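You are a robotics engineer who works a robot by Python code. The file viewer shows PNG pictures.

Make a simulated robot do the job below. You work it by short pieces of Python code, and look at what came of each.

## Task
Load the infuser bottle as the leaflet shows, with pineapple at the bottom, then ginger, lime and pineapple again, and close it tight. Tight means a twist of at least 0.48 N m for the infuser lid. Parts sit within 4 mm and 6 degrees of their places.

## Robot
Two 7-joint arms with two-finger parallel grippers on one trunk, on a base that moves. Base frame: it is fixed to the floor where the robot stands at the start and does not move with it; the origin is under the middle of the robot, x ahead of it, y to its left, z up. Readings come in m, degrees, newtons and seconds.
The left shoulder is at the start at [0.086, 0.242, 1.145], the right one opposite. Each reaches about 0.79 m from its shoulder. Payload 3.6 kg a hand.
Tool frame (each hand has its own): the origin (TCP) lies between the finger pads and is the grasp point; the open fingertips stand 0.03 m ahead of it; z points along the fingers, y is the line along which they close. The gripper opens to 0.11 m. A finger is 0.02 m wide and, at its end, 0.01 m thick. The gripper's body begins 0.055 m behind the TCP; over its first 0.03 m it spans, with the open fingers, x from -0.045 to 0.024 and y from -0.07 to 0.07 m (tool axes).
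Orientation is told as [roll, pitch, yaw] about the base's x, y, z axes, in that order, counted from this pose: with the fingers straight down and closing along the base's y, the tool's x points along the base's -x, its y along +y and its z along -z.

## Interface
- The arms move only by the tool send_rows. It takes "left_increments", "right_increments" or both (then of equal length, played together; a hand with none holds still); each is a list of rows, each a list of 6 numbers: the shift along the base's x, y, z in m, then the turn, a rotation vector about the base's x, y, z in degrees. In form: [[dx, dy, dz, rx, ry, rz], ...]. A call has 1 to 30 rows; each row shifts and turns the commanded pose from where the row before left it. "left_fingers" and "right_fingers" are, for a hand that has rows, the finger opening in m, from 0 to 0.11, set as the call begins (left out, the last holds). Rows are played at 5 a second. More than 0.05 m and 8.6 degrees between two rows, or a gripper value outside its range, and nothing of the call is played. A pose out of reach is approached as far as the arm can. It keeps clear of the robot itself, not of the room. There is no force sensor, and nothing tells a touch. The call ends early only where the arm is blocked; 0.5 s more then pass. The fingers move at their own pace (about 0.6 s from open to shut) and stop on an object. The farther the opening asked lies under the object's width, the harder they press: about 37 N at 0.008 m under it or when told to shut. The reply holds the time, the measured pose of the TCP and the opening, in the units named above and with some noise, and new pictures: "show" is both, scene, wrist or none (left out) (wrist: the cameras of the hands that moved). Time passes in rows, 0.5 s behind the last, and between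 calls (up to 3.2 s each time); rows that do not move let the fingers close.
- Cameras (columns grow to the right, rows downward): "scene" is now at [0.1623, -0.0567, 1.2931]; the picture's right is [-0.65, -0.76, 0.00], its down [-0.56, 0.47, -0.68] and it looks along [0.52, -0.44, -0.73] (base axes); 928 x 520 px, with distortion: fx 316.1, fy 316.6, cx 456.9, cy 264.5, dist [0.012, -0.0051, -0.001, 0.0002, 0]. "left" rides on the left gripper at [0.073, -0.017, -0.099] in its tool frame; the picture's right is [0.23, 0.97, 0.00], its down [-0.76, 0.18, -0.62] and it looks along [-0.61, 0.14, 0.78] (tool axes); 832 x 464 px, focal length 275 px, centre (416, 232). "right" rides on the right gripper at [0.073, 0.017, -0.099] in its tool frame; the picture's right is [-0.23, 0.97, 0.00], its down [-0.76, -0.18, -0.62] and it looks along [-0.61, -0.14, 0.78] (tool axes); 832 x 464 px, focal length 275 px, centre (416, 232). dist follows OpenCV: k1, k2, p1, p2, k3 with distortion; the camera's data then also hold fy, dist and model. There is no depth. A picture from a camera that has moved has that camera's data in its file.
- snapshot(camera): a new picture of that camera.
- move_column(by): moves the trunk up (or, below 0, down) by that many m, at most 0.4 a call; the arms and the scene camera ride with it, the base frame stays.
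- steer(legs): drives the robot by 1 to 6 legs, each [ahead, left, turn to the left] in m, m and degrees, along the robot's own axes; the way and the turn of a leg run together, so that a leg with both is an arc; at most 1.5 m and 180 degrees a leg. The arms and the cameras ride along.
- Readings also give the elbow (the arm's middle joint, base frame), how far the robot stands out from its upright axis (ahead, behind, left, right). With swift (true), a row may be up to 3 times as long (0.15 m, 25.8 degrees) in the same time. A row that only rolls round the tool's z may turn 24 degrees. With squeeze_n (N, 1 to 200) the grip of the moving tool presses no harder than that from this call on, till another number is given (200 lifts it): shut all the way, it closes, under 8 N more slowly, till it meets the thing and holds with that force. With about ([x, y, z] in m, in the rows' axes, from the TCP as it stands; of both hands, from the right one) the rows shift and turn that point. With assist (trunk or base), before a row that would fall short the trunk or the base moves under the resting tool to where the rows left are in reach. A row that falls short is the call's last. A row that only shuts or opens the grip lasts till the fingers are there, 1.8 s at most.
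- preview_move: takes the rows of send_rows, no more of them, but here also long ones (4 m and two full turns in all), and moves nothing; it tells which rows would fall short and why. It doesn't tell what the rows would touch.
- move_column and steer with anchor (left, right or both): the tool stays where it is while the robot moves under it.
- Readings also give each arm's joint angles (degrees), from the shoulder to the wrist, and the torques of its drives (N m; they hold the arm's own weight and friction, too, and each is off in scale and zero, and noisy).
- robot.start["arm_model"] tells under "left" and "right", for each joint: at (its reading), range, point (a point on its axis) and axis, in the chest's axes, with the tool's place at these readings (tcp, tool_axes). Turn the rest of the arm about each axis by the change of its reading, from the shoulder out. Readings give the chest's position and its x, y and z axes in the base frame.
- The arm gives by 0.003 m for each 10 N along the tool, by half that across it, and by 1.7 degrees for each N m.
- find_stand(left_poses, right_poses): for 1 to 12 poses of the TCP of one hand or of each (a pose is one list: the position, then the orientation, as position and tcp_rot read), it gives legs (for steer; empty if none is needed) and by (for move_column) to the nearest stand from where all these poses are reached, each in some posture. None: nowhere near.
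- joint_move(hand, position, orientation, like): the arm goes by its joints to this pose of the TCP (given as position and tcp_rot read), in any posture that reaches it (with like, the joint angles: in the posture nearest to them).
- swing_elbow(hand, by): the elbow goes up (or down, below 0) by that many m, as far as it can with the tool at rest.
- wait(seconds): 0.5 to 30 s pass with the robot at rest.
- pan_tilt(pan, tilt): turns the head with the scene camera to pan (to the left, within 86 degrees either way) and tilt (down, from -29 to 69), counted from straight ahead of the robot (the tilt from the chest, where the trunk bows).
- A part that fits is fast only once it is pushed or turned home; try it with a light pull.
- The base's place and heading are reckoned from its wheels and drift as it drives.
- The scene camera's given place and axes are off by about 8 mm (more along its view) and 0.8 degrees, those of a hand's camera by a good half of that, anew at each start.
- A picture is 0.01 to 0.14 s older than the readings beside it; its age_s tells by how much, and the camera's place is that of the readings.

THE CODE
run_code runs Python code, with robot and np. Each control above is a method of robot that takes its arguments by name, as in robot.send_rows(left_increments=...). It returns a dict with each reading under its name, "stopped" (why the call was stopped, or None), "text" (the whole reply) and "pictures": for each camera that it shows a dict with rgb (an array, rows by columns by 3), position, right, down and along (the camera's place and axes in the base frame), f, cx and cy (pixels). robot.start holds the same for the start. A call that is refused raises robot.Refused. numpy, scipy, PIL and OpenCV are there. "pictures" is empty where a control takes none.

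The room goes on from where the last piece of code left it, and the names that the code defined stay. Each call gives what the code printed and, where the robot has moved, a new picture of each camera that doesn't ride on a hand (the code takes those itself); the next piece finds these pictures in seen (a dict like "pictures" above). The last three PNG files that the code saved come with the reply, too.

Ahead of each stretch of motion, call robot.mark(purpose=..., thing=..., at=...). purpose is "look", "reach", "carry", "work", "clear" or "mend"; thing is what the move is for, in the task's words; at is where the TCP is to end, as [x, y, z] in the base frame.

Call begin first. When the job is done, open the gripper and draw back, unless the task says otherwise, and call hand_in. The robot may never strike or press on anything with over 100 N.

Request:
begin()

```text
The code runs in /workdir/runs/start0.
clock: 0.0
left_position: [0.4111, -0.0312, 0.9785]
left_tcp_rot: [0.0, 0.1, 0.1]
left_opening: 0.1101
left_joint angles: [113.1, 7.8, -98.3, 101.7, 130.7, -97.4, 121.9]
left_joint torques: [14.86, 0.88, 7.09, -0.35, 0.02, 0.03, 0.03]
left_elbow: [0.3933, 0.2592, 1.2096]
right_position: [0.0944, -0.5991, 1.0114]
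right_tcp_rot: [-0.1, 0.0, 0.1]
right_opening: 0.1103
right_joint angles: [110.4, 32.1, 79.3, 117.8, 44.2, 110.9, -6.7]
right_joint torques: [7.22, -2.6, -5.03, -0.72, -0.08, -0.04, -0.06]
right_elbow: [0.3278, -0.4308, 1.1933]
trunk travel left (down, up): [-0.261, 0.502]
robot x, y, heading: [-0.0011, -0.0025, 0.0]
stands out: [0.473, 0.27, 0.312, 0.668]
chest position: [0.0674, -0.0005, 1.1479]
chest axes: [[0.9828, 0.0, -0.1847], [0.0, 1.0, 0.0002], [0.1847, -0.0002, 0.9828]]
head pan, tilt: [-40.4, 46.9]
at 0 s; pictures: scene
```

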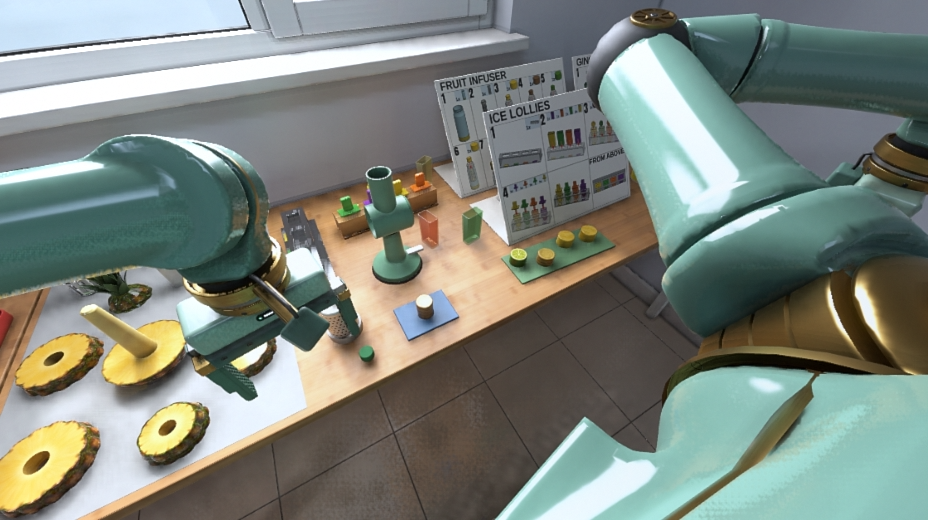

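```python
from PIL import Image
import json
print(robot.start.keys())
print(robot.start['arm_model'])
def save(p,name,crop=None,scale=1):
    im=Image.fromarray(np.asarray(p['rgb']).astype(np.uint8))
    if crop: im=im.crop(crop)
    if scale!=1: im=im.resize((int(im.width*scale),int(im.height*scale)),Image.LANCZOS)
    im.save(name)
S={}
for c in ['scene','left','right']:
    r=robot.snapshot(camera=c)
    p=r['pictures'][c]; S[c]=p
    print(c,{k:v for k,v in p.items() if k!='rgb'})
save(S['left'],'l.png');save(S['right'],'r.png');save(S['scene'],'s.png',(260,40,660,380),3)
```

```text
dict_keys(['stopped', 'text', 'clock', 'left_position', 'left_tcp_rot', 'left_opening', 'left_joint angles', 'left_joint torques', 'left_elbow', 'right_position', 'right_tcp_rot', 'right_opening', 'right_joint angles', 'right_joint torques', 'right_elbow', 'trunk travel left (down, up)', 'robot x, y, heading', 'stands out', 'chest position', 'chest axes', 'head pan, tilt', 'pictures', 'arm_model'])
{'left': {'at': [113.15, 7.79, -98.29, 101.74, 130.65, -97.44, 121.88], 'range': [[-66.0, 170.0], [-23.0, 147.0], [-147.0, 147.0], [2.0, 144.0], [-164.0, 164.0], [-164.0, 164.0], [-172.0, 172.0]], 'point': [[0.0194, 0.1739, 0.0001], [0.0194, 0.242, 0.0001], [0.1046, 0.2547, 0.0366], [0.3088, 0.2557, 0.1194], [0.3351, 0.1627, 0.1156], [0.3333, -0.0307, 0.0848], [0.3434, -0.0307, 0.0308]], 'axis': [[0.0, -1.0, 0.0002], [-0.3935, 0.0002, 0.9193], [-0.9108, -0.1356, -0.3899], [0.3715, 0.1426, -0.9174], [0.0091, 0.9875, 0.1572], [-0.8149, 0.4573, 0.3561], [-0.1842, 0.0002, 0.9829]], 'slides': [False, False, False, False, False, False, False], 'tcp': [0.3683, -0.0307, -0.1019], 'tool_axes': [[-0.9829, -0.0001, -0.1842], [-0.0001, 1.0, -0.0002], [0.1842, -0.0002, -0.9829]]}, 'right': {'at': [110.39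, 32.11, 79.28, 117.77, 44.17, 110.86, -6.71], 'range': [[-66.0, 170.0], [-23.0, 147.0], [-147.0, 147.0], [2.0, 144.0], [-164.0, 164.0], [-164.0, 164.0], [-172.0, 172.0]], 'point': [[0.0194, -0.1734, 0.0002], [0.0194, -0.2414, 0.0002], [0.0937, -0.2912, 0.0279], [0.2509, -0.4316, 0.0922], [0.1845, -0.5016, 0.0864], [0.016, -0.5973, 0.0581], [0.0262, -0.5973, 0.0041]], 'axis': [[0.0, -1.0, 0.0002], [0.3488, -0.0002, -0.9372], [0.7938, -0.5316, 0.2956], [0.25, -0.1578, -0.9553], [-0.8605, -0.4886, -0.1445], [-0.0072, -0.8601, -0.51], [0.1847, -0.0003, -0.9828]], 'slides': [False, False, False, False, False, False, False], 'tcp': [0.0511, -0.5974, -0.1286], 'tool_axes': [[-0.9828, 0.0002, -0.1847], [0.0002, 1.0, -0.0003], [0.1847, -0.0003, -0.9828]]}}
scene {'position': array([ 0.1623, -0.0567,  1.2931]), 'right': array([-6.486e-01, -7.611e-01,  2.000e-04]), 'down': array([-0.5564,  0.4741, -0.6824]), 'along': array([ 0.5193, -0.4427, -0.731 ]), 'f': 316.1, 'cx': 456.9, 'cy': 264.5, 'fy': 316.6, 'dist': array([ 0.012 , -0.0051, -0.001 ,  0.0002,  0.    ]), 'model': 'radial', 'age_s': 0.043}
left {'position': array([ 0.3368, -0.0486,  1.0789]), 'right': array([-2.280e-01,  9.736e-01,  2.000e-04]), 'down': array([0.7629, 0.1785, 0.6213]), 'along': array([ 0.6049,  0.1418, -0.7835]), 'f': 275.4, 'cx': 416.0, 'cy': 232.0, 'age_s': 0.039}
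right {'position': array([ 0.0217, -0.5803,  1.1101]), 'right': array([0.2283, 0.9736, 0.0012]), 'down': array([ 0.7618, -0.1793,  0.6225]), 'along': array([ 0.6063, -0.1412, -0.7826]), 'f': 275.4, 'cx': 416.0, 'cy': 232.0, 'age_s': 0.039}
at 0 s; pictures: l.png, r.png, s.png
```

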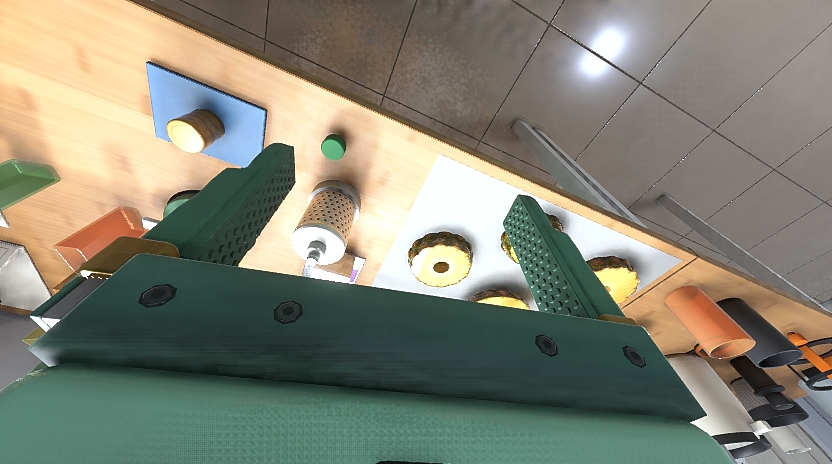

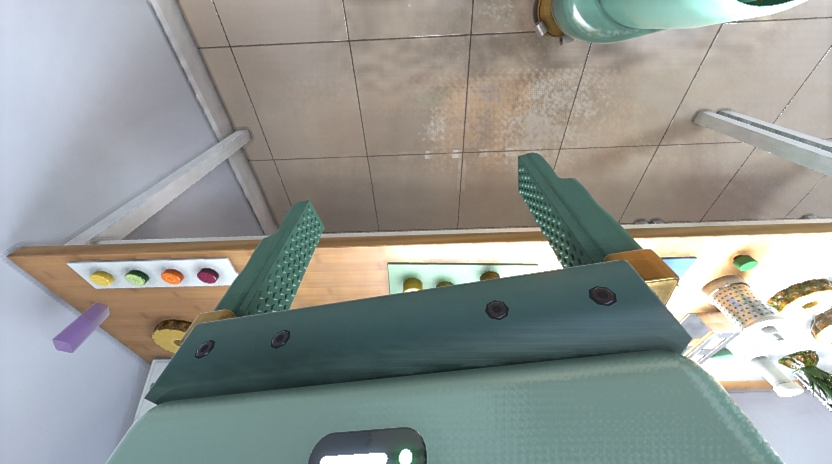

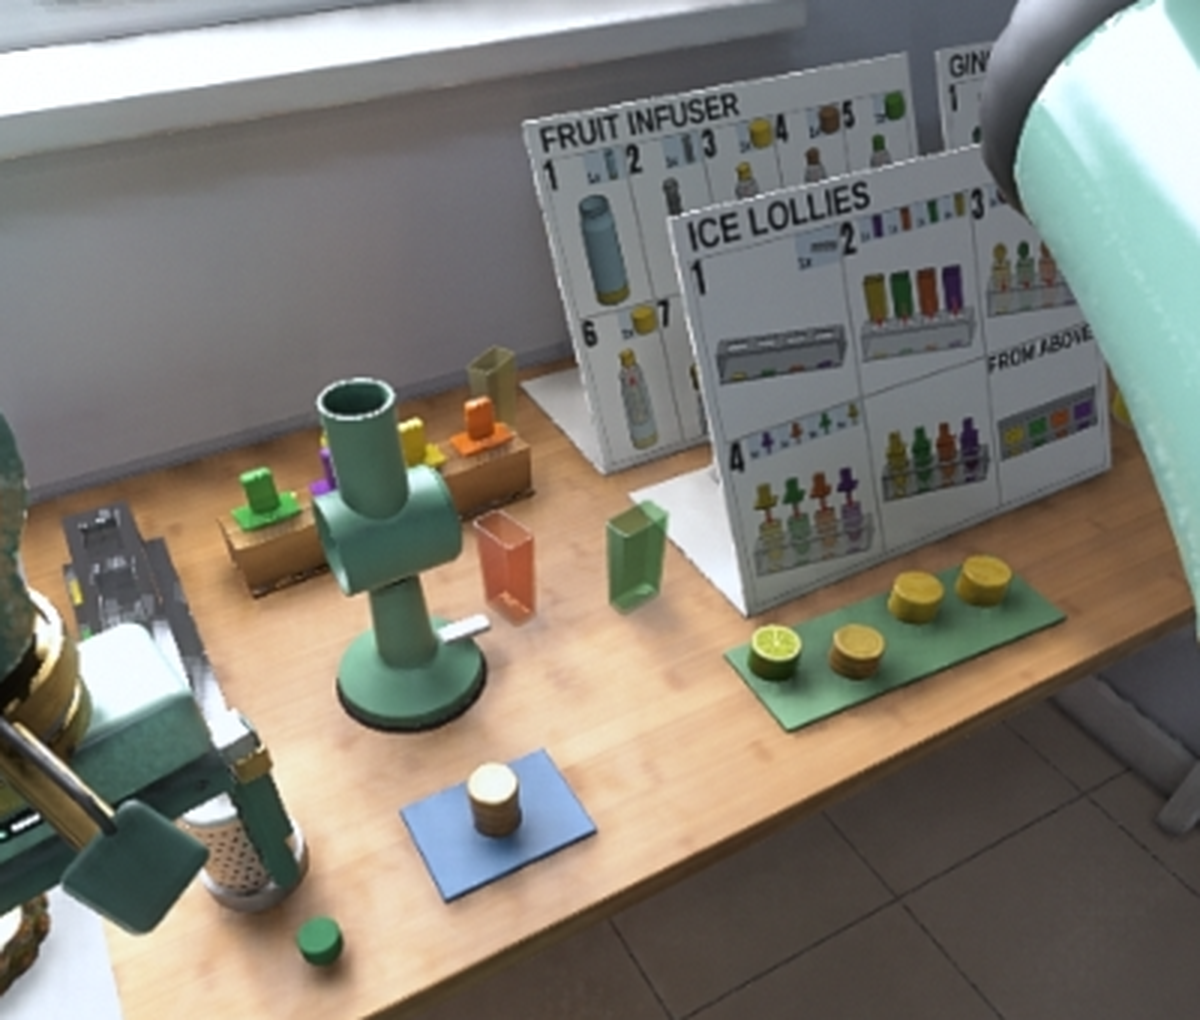

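```python
robot.mark(purpose="look",thing="infuser bottle and leaflet",at=[0.4111,-0.0312,0.9785])
r=robot.pan_tilt(pan=-70,tilt=35); S['a']=r['pictures']['scene']; save(S['a'],'a.png',scale=1.5)
print(r['text'])
r=robot.pan_tilt(pan=25,tilt=35); S['b']=r['pictures']['scene']; save(S['b'],'b.png',scale=1.5)
```

```text
clock: 1.3
left_position: [0.4111, -0.0312, 0.9785]
left_tcp_rot: [0.0, 0.1, 0.1]
left_opening: 0.1101
left_joint angles: [113.1, 7.8, -98.3, 101.7, 130.7, -97.4, 121.9]
left_joint torques: [14.87, 0.86, 7.01, -0.36, 0.02, 0.02, 0.03]
left_elbow: [0.3933, 0.2592, 1.2096]
right_position: [0.0943, -0.5991, 1.0114]
right_tcp_rot: [-0.1, 0.0, 0.1]
right_opening: 0.1103
right_joint angles: [110.4, 32.1, 79.3, 117.8, 44.2, 110.9, -6.7]
right_joint torques: [7.33, -2.59, -4.85, -0.67, -0.07, -0.05, -0.08]
right_elbow: [0.3278, -0.4308, 1.1933]
trunk travel left (down, up): [-0.261, 0.502]
robot x, y, heading: [-0.0011, -0.0025, 0.0]
stands out: [0.473, 0.27, 0.312, 0.668]
chest position: [0.0674, -0.0005, 1.1479]
chest axes: [[0.9828, 0.0, -0.1847], [0.0, 1.0, 0.0002], [0.1847, -0.0002, 0.9828]]
head pan, tilt: [-69.9, 34.9]
at 3 s; pictures: scene, a.png, b.png
```

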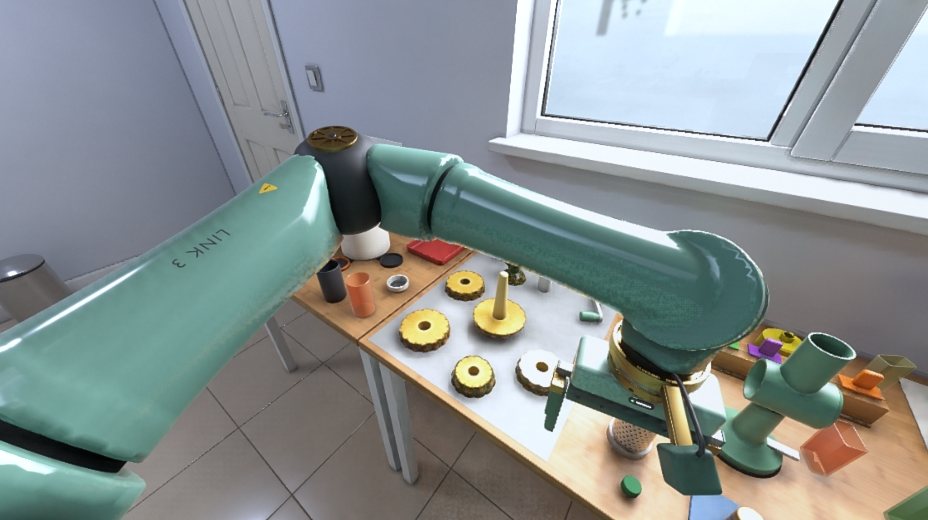

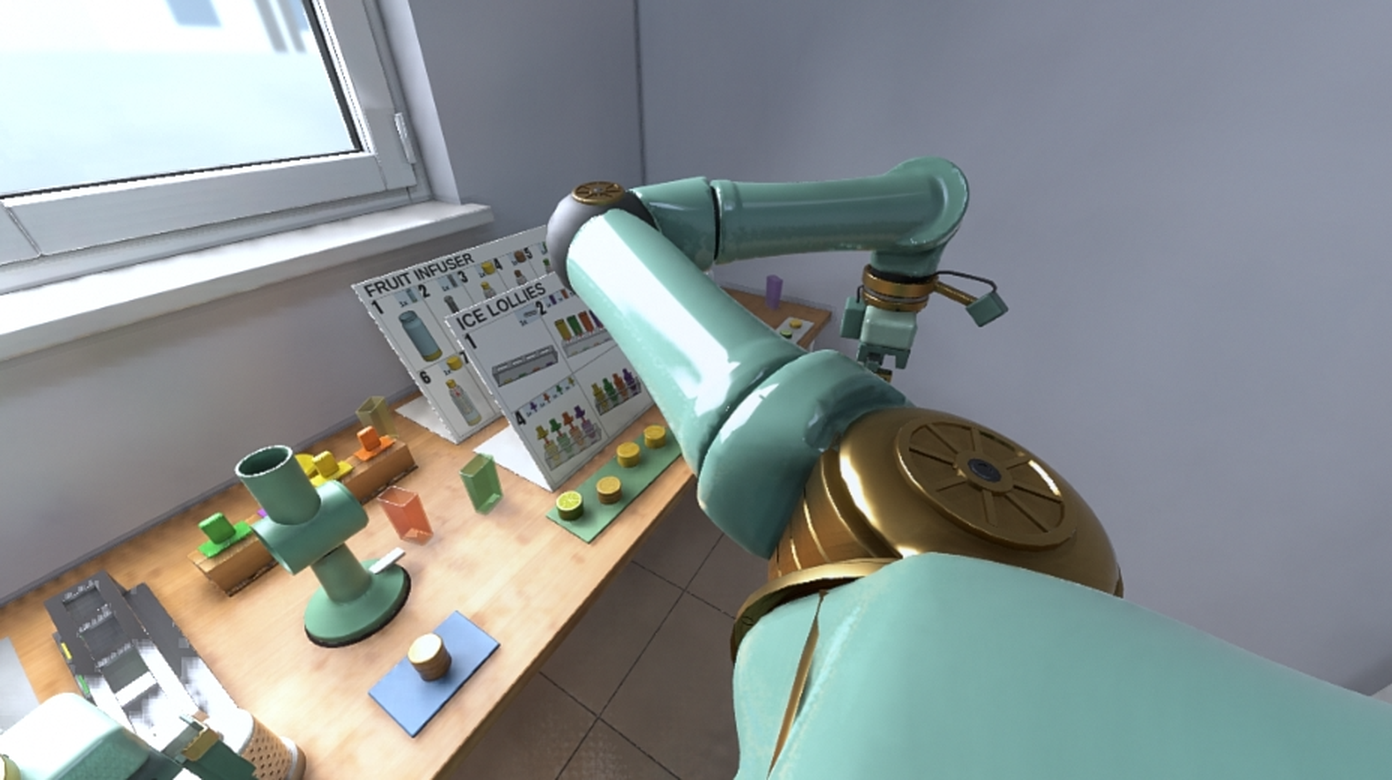

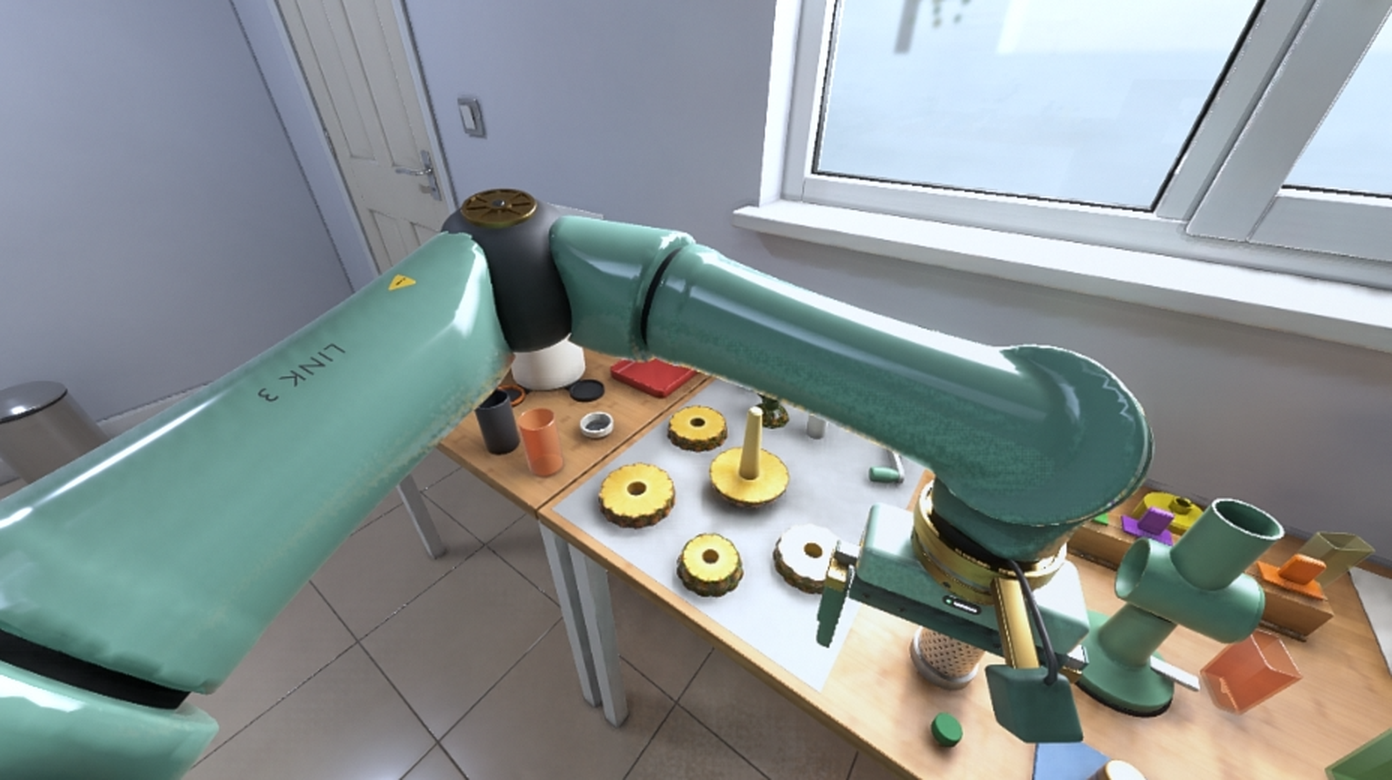

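```python
save(S['right'],'r1.png',(0,220,330,464),4)
save(S['right'],'r2.png',(600,220,832,464),4)
save(S['b'],'b1.png',(660,280,928,480),4)
```

```text
at 3 s; pictures: r1.png, r2.png, b1.png
```

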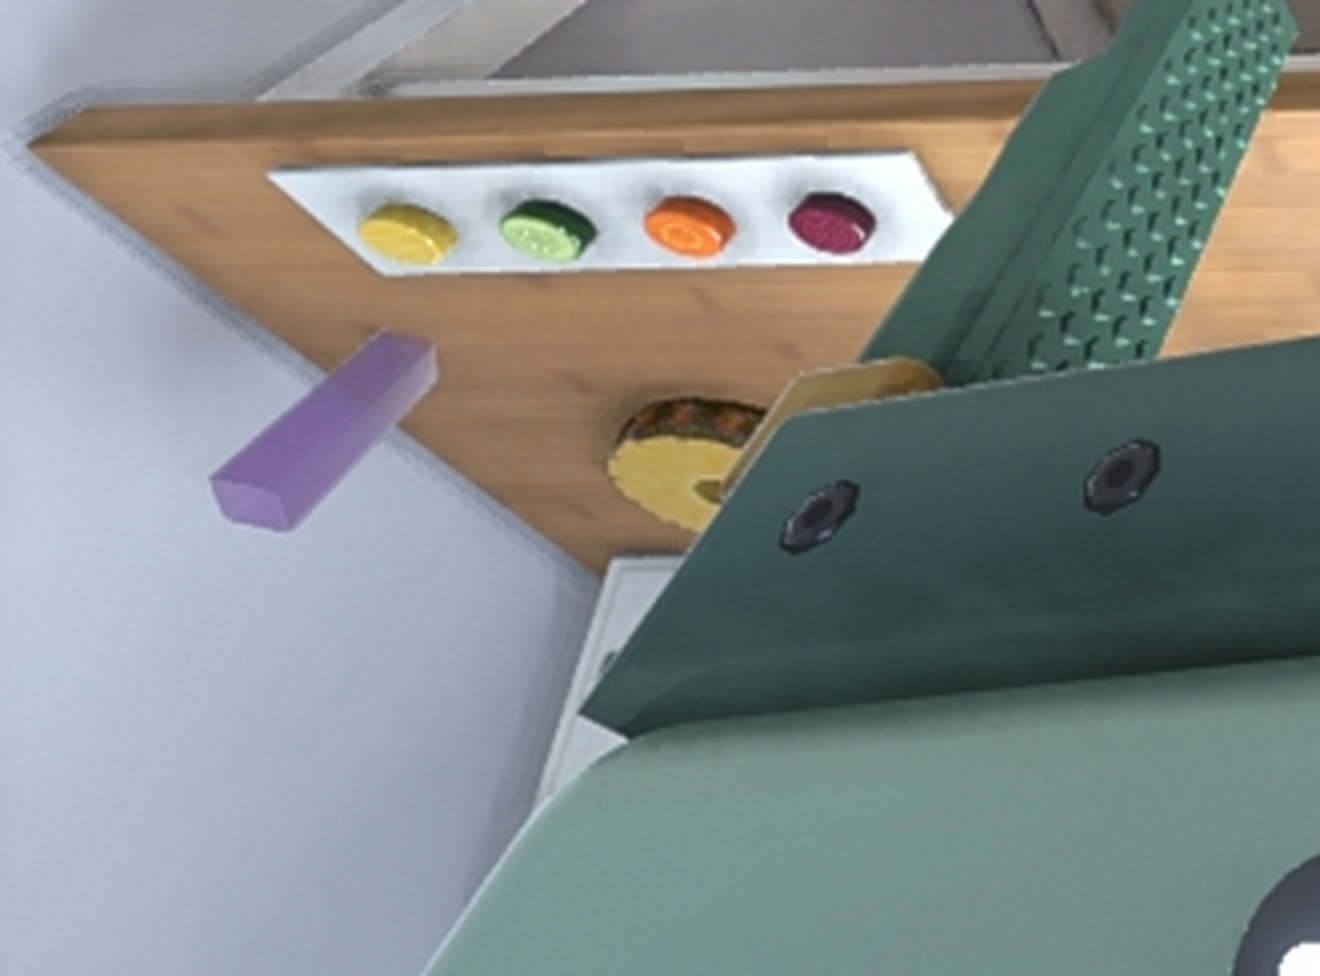

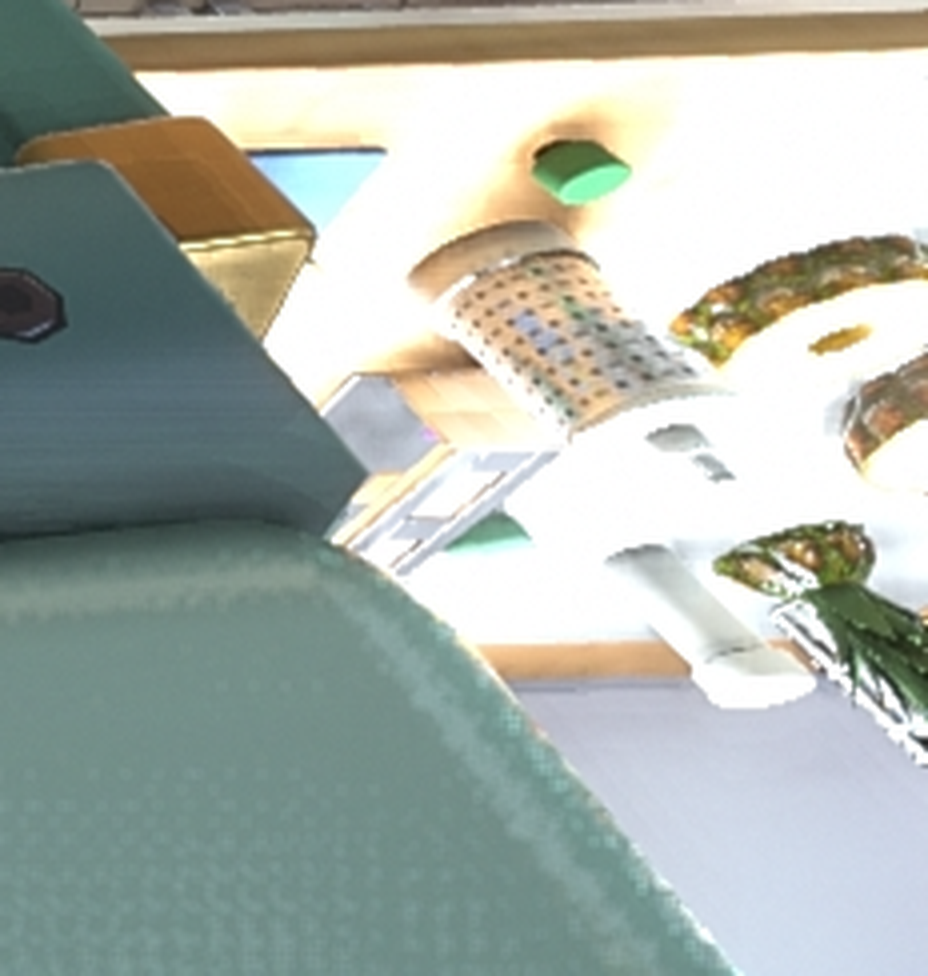

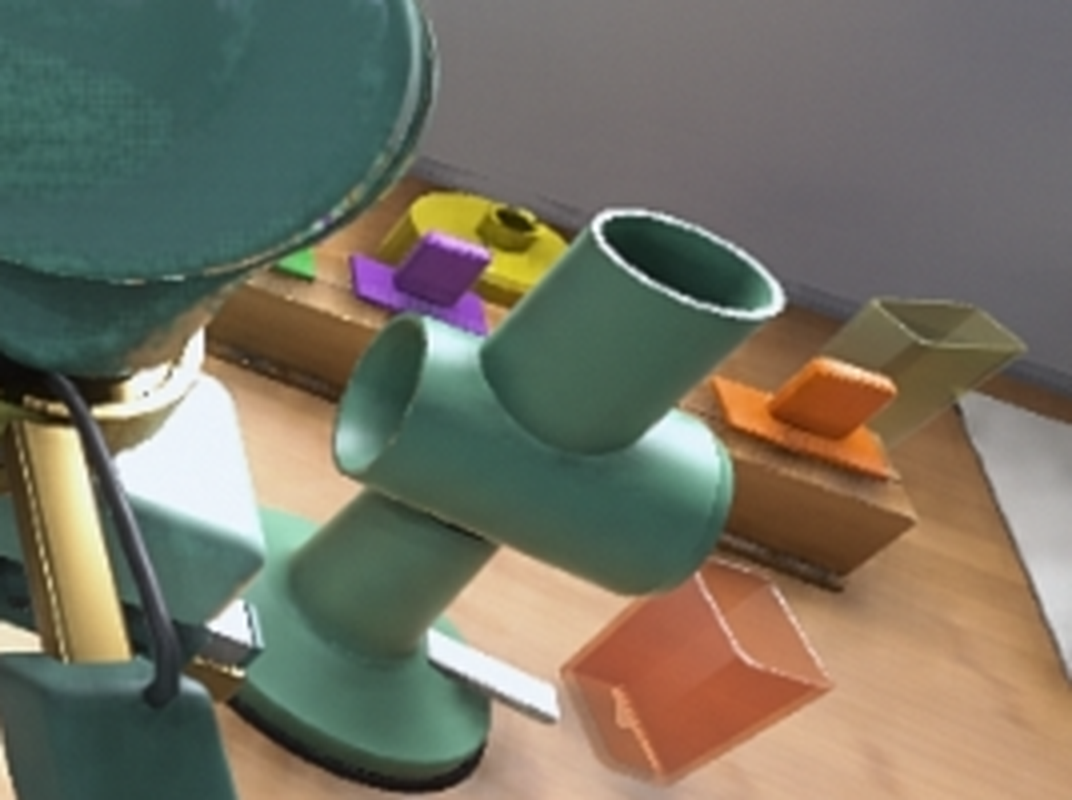

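```python
import cv2
def ray(p,u,v):
    fx=p['f']; fy=p.get('fy',fx)
    if 'dist' in p and p['dist'] is not None:
        K=np.array([[fx,0,p['cx']],[0,fy,p['cy']],[0,0,1]])
        x,y=cv2.undistortPoints(np.array([[[u,v]]],float),K,np.array(p['dist'],float))[0,0]
    else:
        x=(u-p['cx'])/fx; y=(v-p['cy'])/fy
    d=np.array(p['right'])*x+np.array(p['down'])*y+np.array(p['along'])
    return np.array(p['position'],float),d/np.linalg.norm(d)
def onz(p,u,v,z):
    o,d=ray(p,u,v); return o+d*(z-o[2])/d[2]
def proj(p,P):
    q=np.array(P,float)-np.array(p['position'])
    c=np.array([q@np.array(p['right']),q@np.array(p['down']),q@np.array(p['along'])])
    fx=p['f']; fy=p.get('fy',fx)
    x,y=c[0]/c[2],c[1]/c[2]
    if 'dist' in p and p['dist'] is not None:
        k1,k2,p1,p2,k3=p['dist']; r2=x*x+y*y; g=1+k1*r2+k2*r2*r2+k3*r2**3
        x,y=x*g+2*p1*x*y+p2*(r2+2*x*x), y*g+p1*(r2+2*y*y)+2*p2*x*y
    return np.array([fx*x+p['cx'],fy*y+p['cy']])
def tri(*obs):
    A=np.zeros((3,3));b=np.zeros(3);R=[]
    for p,u,v in obs:
        o,d=ray(p,u,v);M=np.eye(3)-np.outer(d,d);A+=M;b+=M@o;R.append((o,M))
    X=np.linalg.solve(A,b)
    return X,[round(float(np.linalg.norm(M@(X-o))),4) for o,M in R]
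np.set_printoptions(precision=4,suppress=True)
s=S['scene'];l=S['left'];rr=S['right']
print(tri((s,367,352),(l,333,148),(rr,745,263)))
print(tri((s,458.5,316.5),(l,146.5,62)))
print(tri((s,408.5,339.5),(l,266,109)))
print(tri((s,305,407),(l,440,154)))
```

```text
(array([ 0.4725, -0.1115,  0.7771]), [0.0019, 0.0013, 0.0006])
(array([ 0.4266, -0.2854,  0.7751]), [0.0034, 0.0034])
(array([ 0.4476, -0.1825,  0.7725]), [0.0016, 0.0016])
(array([0.4603, 0.0114, 0.759 ]), [0.0014, 0.0014])
at 3 s; pictures: none, as the robot has not moved
```

```python
Z=0.762
a=S['a'];b=S['b']
def z3(u,v): return (260+u/3,40+v/3)
for n,uv in dict(lime=(775,660),ginger=(857,660),p1=(915,603),p2=(984,587),lollyL=(750,612),lollyR=(1110,468),infL=(608,470),infback=(522,383),lollyback=(630,495),yellow=(1125,415),grater=(412,680),edge1=(390,1018),edge2=(1190,625),greenm=(635,598),redm=(512,605),wall=(300,440)).items():
    print(n,onz(s,*z3(*uv),Z))
print('lid',onz(b,660+510/4,280+240/4,Z+0.03))
print('corner',onz(rr,8,256,Z),'ring',onz(rr,172,338,Z+.02),'purple',onz(rr,100,311,Z), 'edge',onz(rr,400,245,Z),onz(rr,820,233,Z))
for n,uv in dict(a=(750,612),b=(1110,468)).items(): pass
print(tri((s,*z3(670,215)),(a,447/1.5,318/1.5)), tri((s,*z3(524,120)),(a,353/1.5,284/1.5)))
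save(S['scene'],'s.png',(560,40,700,260),6)
save(S['a'],'a1.png',(220,130,560,370),4)
```

```text
lime [ 0.4577 -0.4965  0.762 ]
ginger [ 0.4165 -0.5448  0.762 ]
p1 [ 0.4269 -0.6324  0.762 ]
p2 [ 0.4016 -0.6922  0.762 ]
lollyL [ 0.5075 -0.5215  0.762 ]
lollyR [ 0.4217 -0.9293  0.762 ]
infL [ 0.7312 -0.5633  0.762 ]
infback [ 0.9101 -0.5976  0.762 ]
lollyback [ 0.6881 -0.5529  0.762 ]
yellow [ 0.4599 -1.0267  0.762 ]
grater [ 0.6226 -0.2704  0.762 ]
edge1 [ 0.4092 -0.1164  0.762 ]
edge2 [ 0.2685 -0.7777  0.762 ]
greenm [ 0.5808 -0.4616  0.762 ]
redm [ 0.64  -0.379  0.762]
wall [ 0.967  -0.3639  0.762 ]
lid [ 0.9005 -0.4017  0.792 ]
corner [ 0.1812 -1.3427  0.762 ] ring [ 0.4422 -1.2273  0.782 ] purple [ 0.3453 -1.3334  0.762 ] edge [ 0.3124 -0.6756  0.762 ] [ 0.4437 -0.0052  0.762 ]
(array([ 0.6517, -0.5477,  1.0225]), [0.0013, 0.0013]) (array([ 0.8732, -0.5887,  1.0247]), [0.0003, 0.0003])
at 3 s; pictures: s.png, a1.png
```

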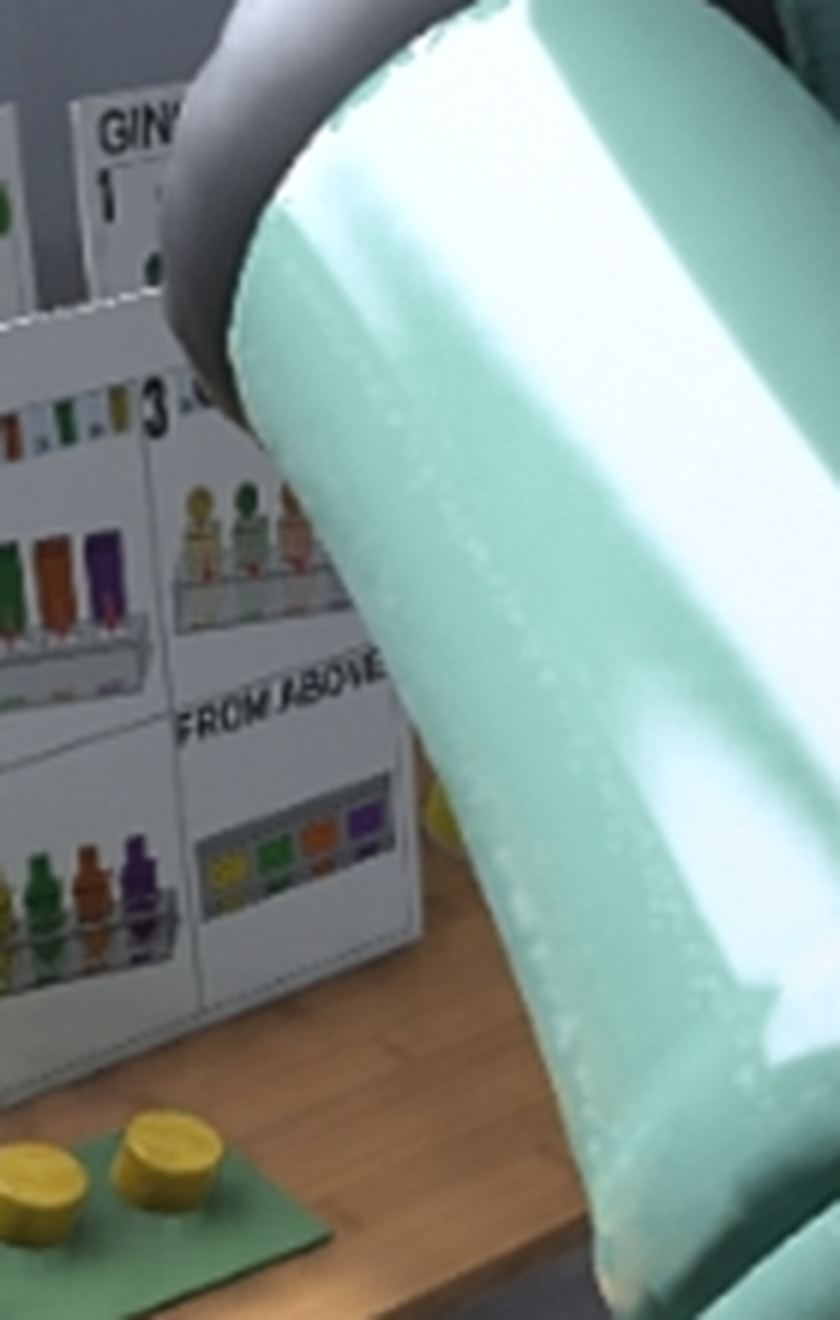

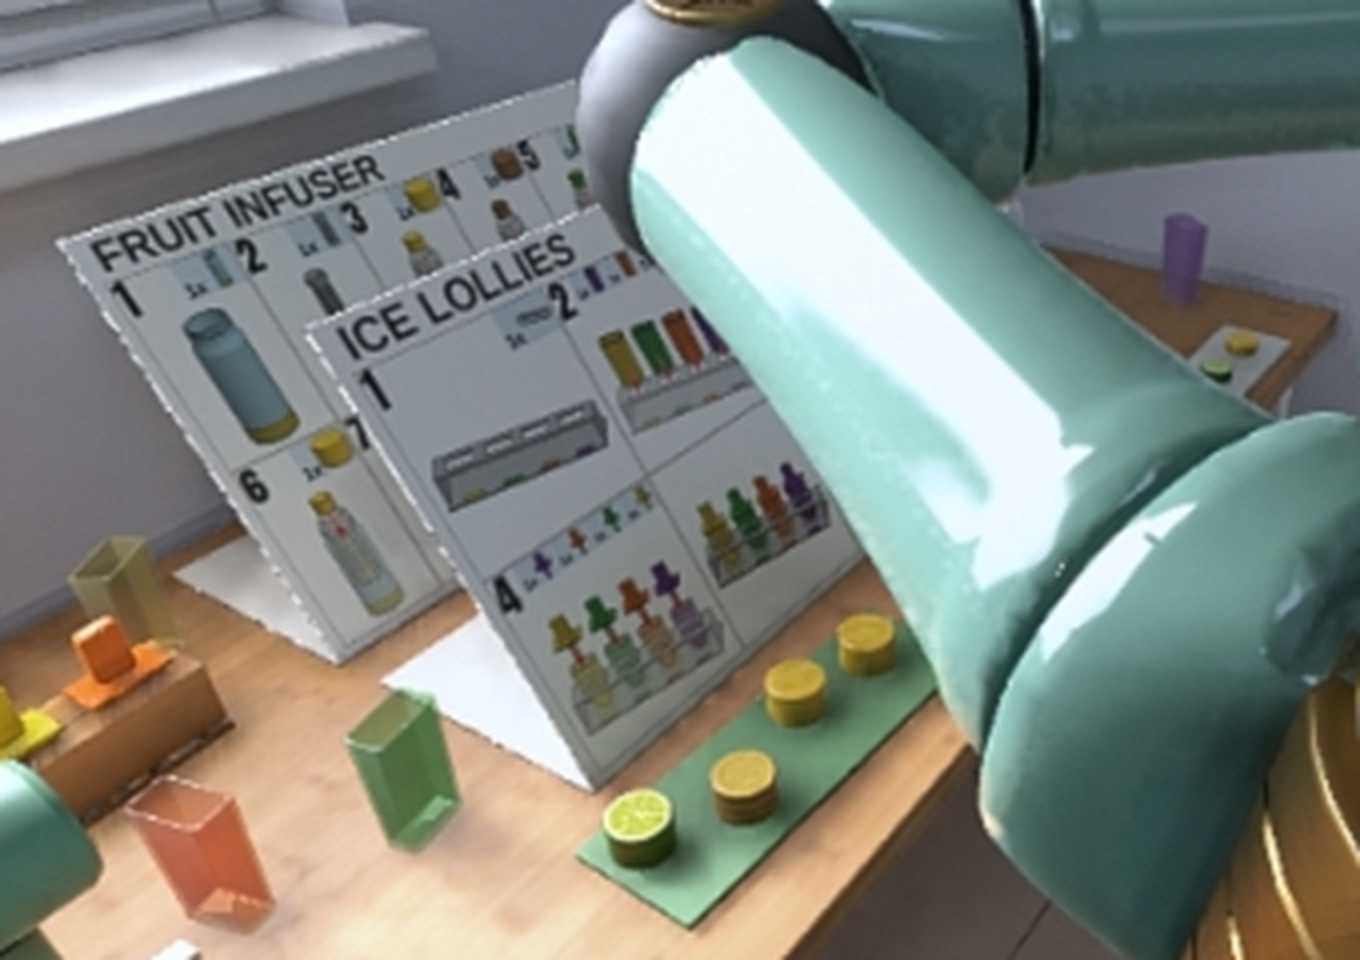

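```python
robot.mark(purpose="look",thing="leaflet and infuser lid",at=[0.41,-0.03,1.2])
r=robot.move_column(by=0.22); print(r['text'])
r=robot.pan_tilt(pan=-35,tilt=38); S['c']=r['pictures']['scene']; save(S['c'],'c.png',(280,80,700,360),3)
```

```text
clock: 6.6
left_position: [0.4096, -0.0317, 1.1983]
left_tcp_rot: [0.1, 0.2, 0.1]
left_opening: 0.1101
left_joint angles: [110.5, 4.6, -107.9, 89.7, 135.5, -88.9, 105.6]
left_joint torques: [16.22, 1.0, 6.72, -1.4, 0.1, -0.04, 0.01]
left_elbow: [0.333, 0.2383, 1.4564]
right_position: [0.0933, -0.598, 1.2312]
right_tcp_rot: [0.0, 0.2, -0.1]
right_opening: 0.1103
right_joint angles: [99.6, 24.4, 80.8, 116.7, 44.1, 112.6, 1.4]
right_joint torques: [10.0, -1.16, -5.2, -0.62, -0.17, -0.04, -0.08]
right_elbow: [0.2987, -0.3985, 1.4025]
trunk travel left (down, up): [-0.481, 0.282]
robot x, y, heading: [-0.0011, -0.0025, 0.0]
stands out: [0.465, 0.27, 0.306, 0.668]
chest position: [0.0132, -0.0007, 1.3656]
chest axes: [[0.9994, 0.0, -0.0354], [0.0, 1.0, 0.0003], [0.0354, -0.0003, 0.9994]]
head pan, tilt: [25.0, 34.9]
at 8 s; pictures: scene, c.png
```

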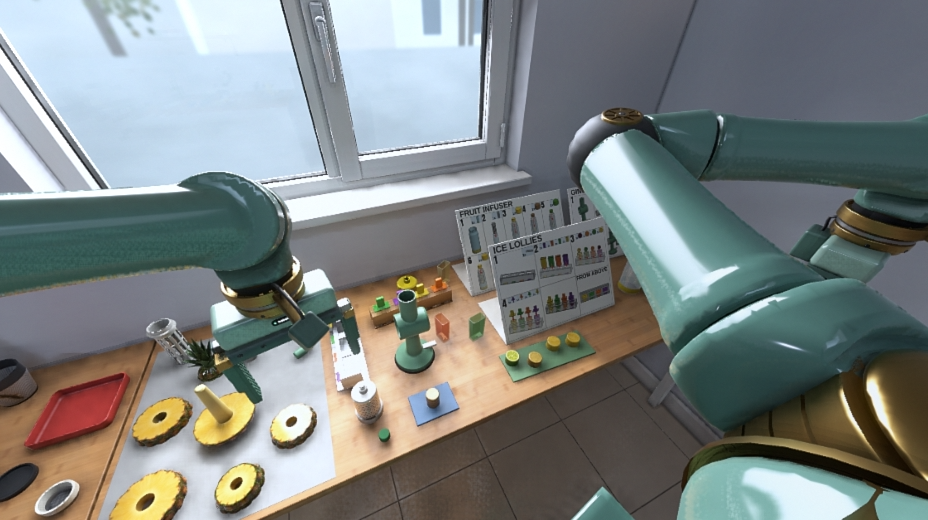

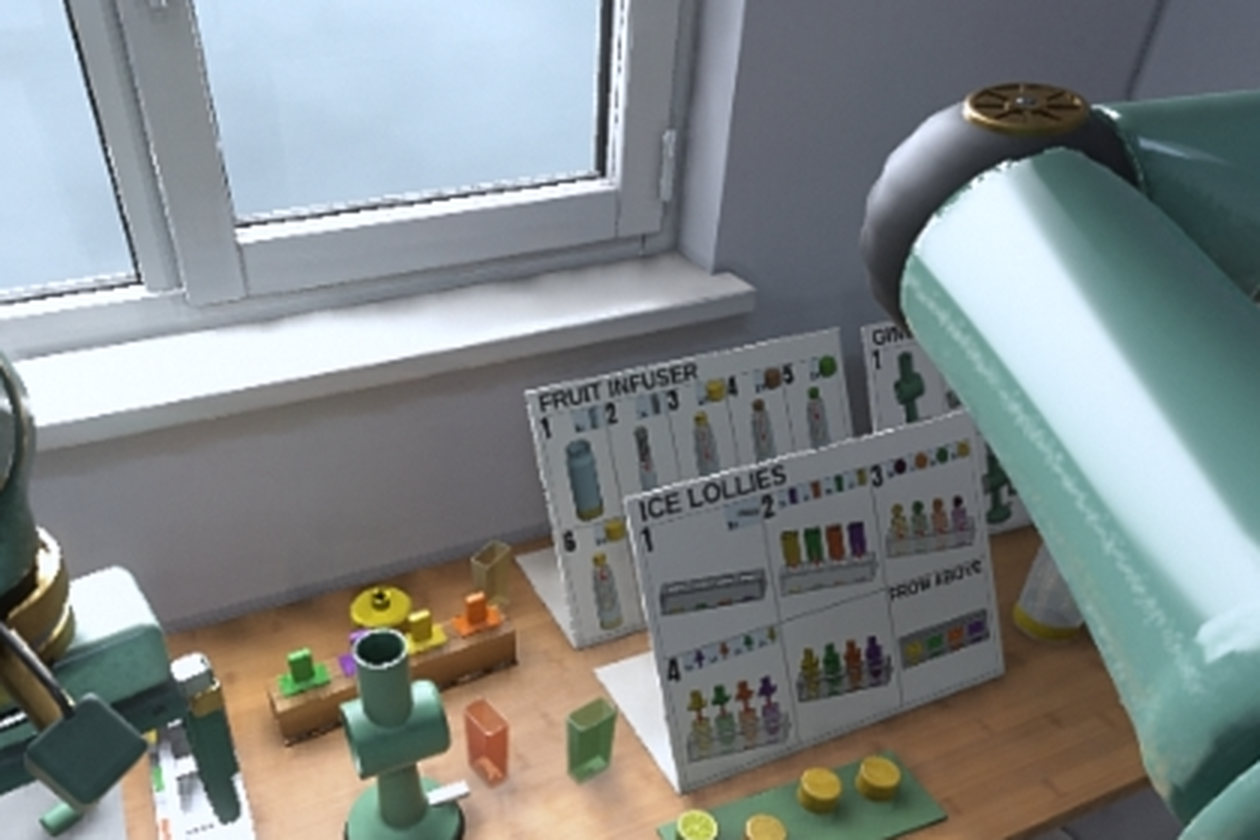

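```python
c=S['c']
save(c,'c1.png',(120,290,260,400),8)
save(c,'c2.png',(360,250,470,340),10)
print(c['position'])
r=robot.snapshot(camera='left'); S['l2']=r['pictures']['left']; save(S['l2'],'l.png',scale=1.5)
print('basket base',onz(c,182,357,Z),'lid',onz(c,406.5,282,Z+.025),'bottle',onz(c,630,287,Z))
```

```text
[ 0.1042 -0.0547  1.5283]
basket base [1.0054 0.2705 0.762 ] lid [ 0.9002 -0.3944  0.787 ] bottle [ 0.441 -1.051  0.762]
at 8 s; pictures: c1.png, c2.png, l.png
```

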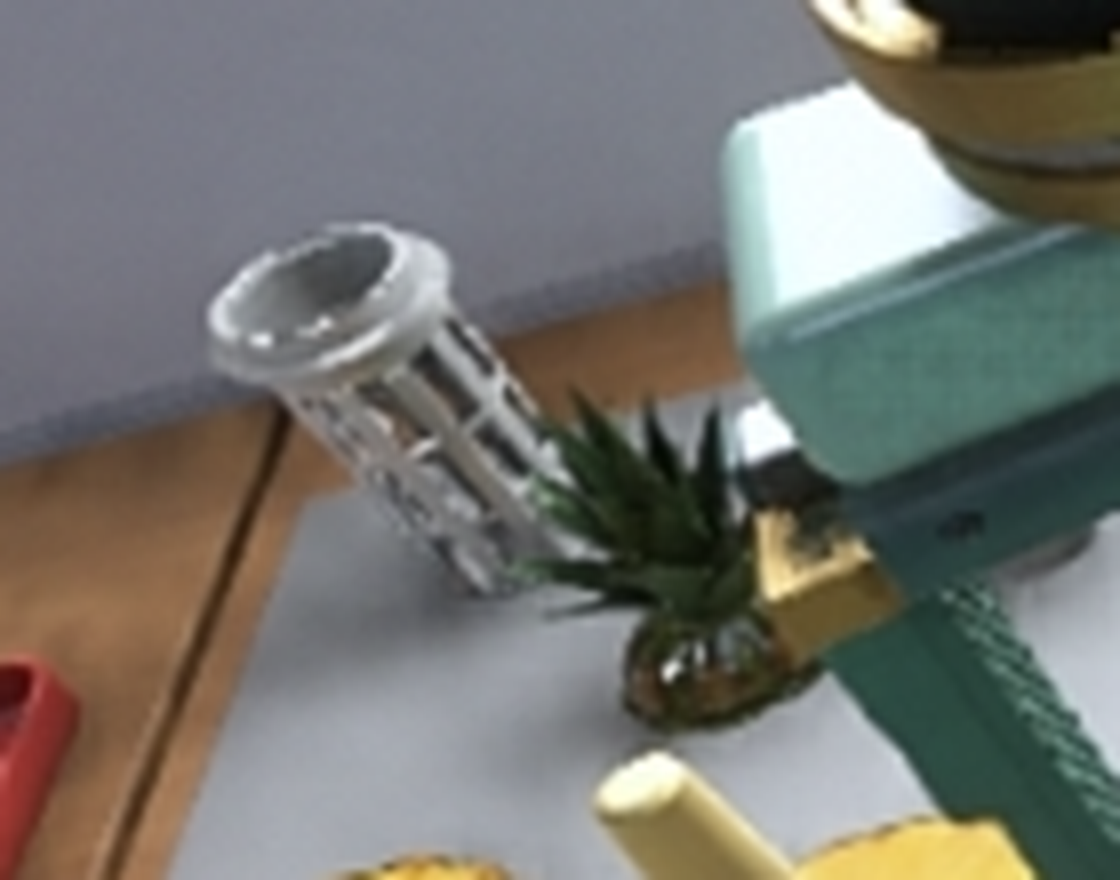

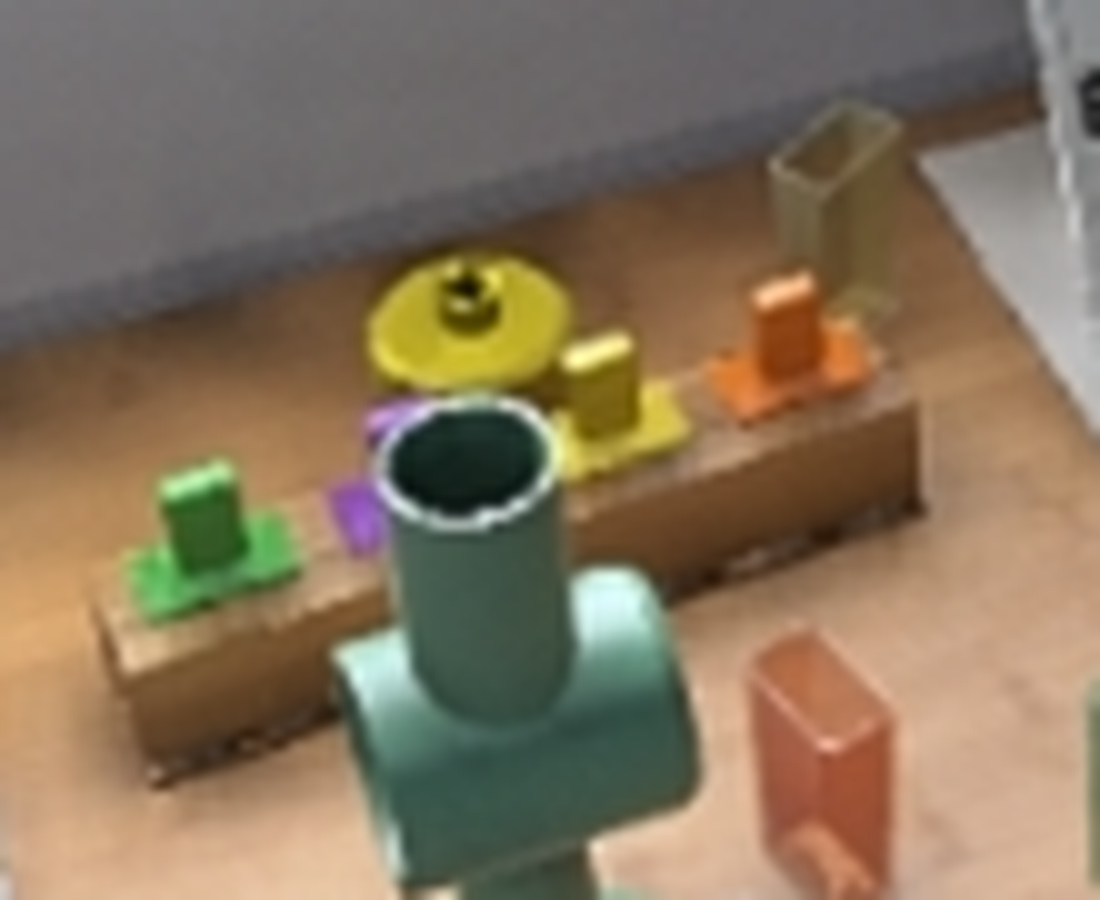

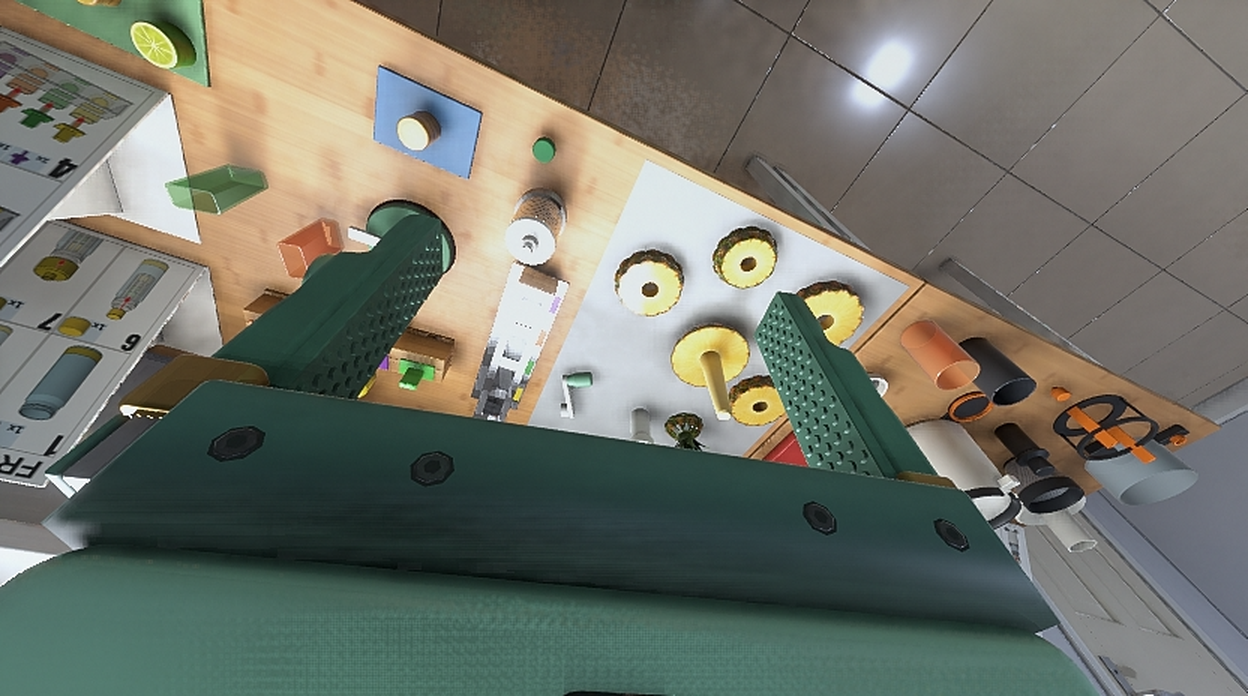

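```python
def rect(p,O,ex,ey,w,h,ppm):
    W,H=int(w*ppm),int(h*ppm)
    gx,gy=np.meshgrid(np.arange(W)/ppm,np.arange(H)/ppm)
    P=np.array(O)+gx[...,None]*np.array(ex)+gy[...,None]*np.array(ey)
    q=P-np.array(p['position'])
    zc=q@np.array(p['along']); x=(q@np.array(p['right']))/zc; y=(q@np.array(p['down']))/zc
    if 'dist' in p:
        k1,k2,p1,p2,k3=p['dist']; r2=x*x+y*y; g=1+k1*r2+k2*r2*r2+k3*r2**3
        x,y=x*g+2*p1*x*y+p2*(r2+2*x*x), y*g+p1*(r2+2*y*y)+2*p2*x*y
    U=p['f']*x+p['cx'];V=p.get('fy',p['f'])*y+p['cy']
    U[zc<=0]=-10
    return cv2.remap(np.asarray(p['rgb']).astype(np.uint8),U.astype(np.float32),V.astype(np.float32),cv2.INTER_CUBIC)
th=np.radians(-11); nU=np.array([np.cos(th),np.sin(th),0]); nV=np.array([-np.sin(th),np.cos(th),0])
TL=np.array([0.8732,-0.5887,1.0247]);BL=np.array([0.7312,-0.5633,0.762]); dn=(BL-TL)/np.linalg.norm(BL-TL)
Image.fromarray(rect(S['l2'],TL+nV*0.03-dn*0.02,-nV,dn,0.3,0.35,2500)).save('leaf.png')
def topview(p,z,u0,u1,v0,v1,ppm):
    return rect(p,nU*u1+nV*v1+np.array([0,0,z]),-nV,-nU,v1-v0,u1-u0,ppm)
Image.fromarray(topview(c,Z,0.3,1.2,-1.3,0.8,650)).save('top.png')
for pos,rot in [([1.0,0.27,0.90],[0,0,-11]),([1.0,0.27,0.90],[0,-45,-11]),([1.0,0.27,0.90],[0,-75,-11])]:
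    print(pos,rot,robot.find_stand(left_poses=[pos+rot])['text'])
for pos,rot in [([0.9,-0.394,0.785],[0,0,-11]),([0.9,-0.394,0.785],[0,-30,-11])]:
    print(pos,rot,robot.find_stand(right_poses=[pos+rot])['text'])
```

```text
[1.0, 0.27, 0.9] [0, 0, -11] legs: [[0.3, 0.075, 0.0], [0.0, 0.0, -30.0]]
by: -0.3
[1.0, 0.27, 0.9] [0, -45, -11] legs: [[0.3, 0.0, 0.0]]
by: -0.3
[1.0, 0.27, 0.9] [0, -75, -11] legs: [[0.3, 0.0, 0.0]]
by: -0.3
[0.9, -0.394, 0.785] [0, 0, -11] legs: [[0.3, 0.0, 0.0], [0.0, 0.0, 15.0]]
by: -0.3
[0.9, -0.394, 0.785] [0, -30, -11] legs: [[0.225, -0.075, 0.0]]
by: -0.3
at 8 s; pictures: scene, leaf.png, top.png
```

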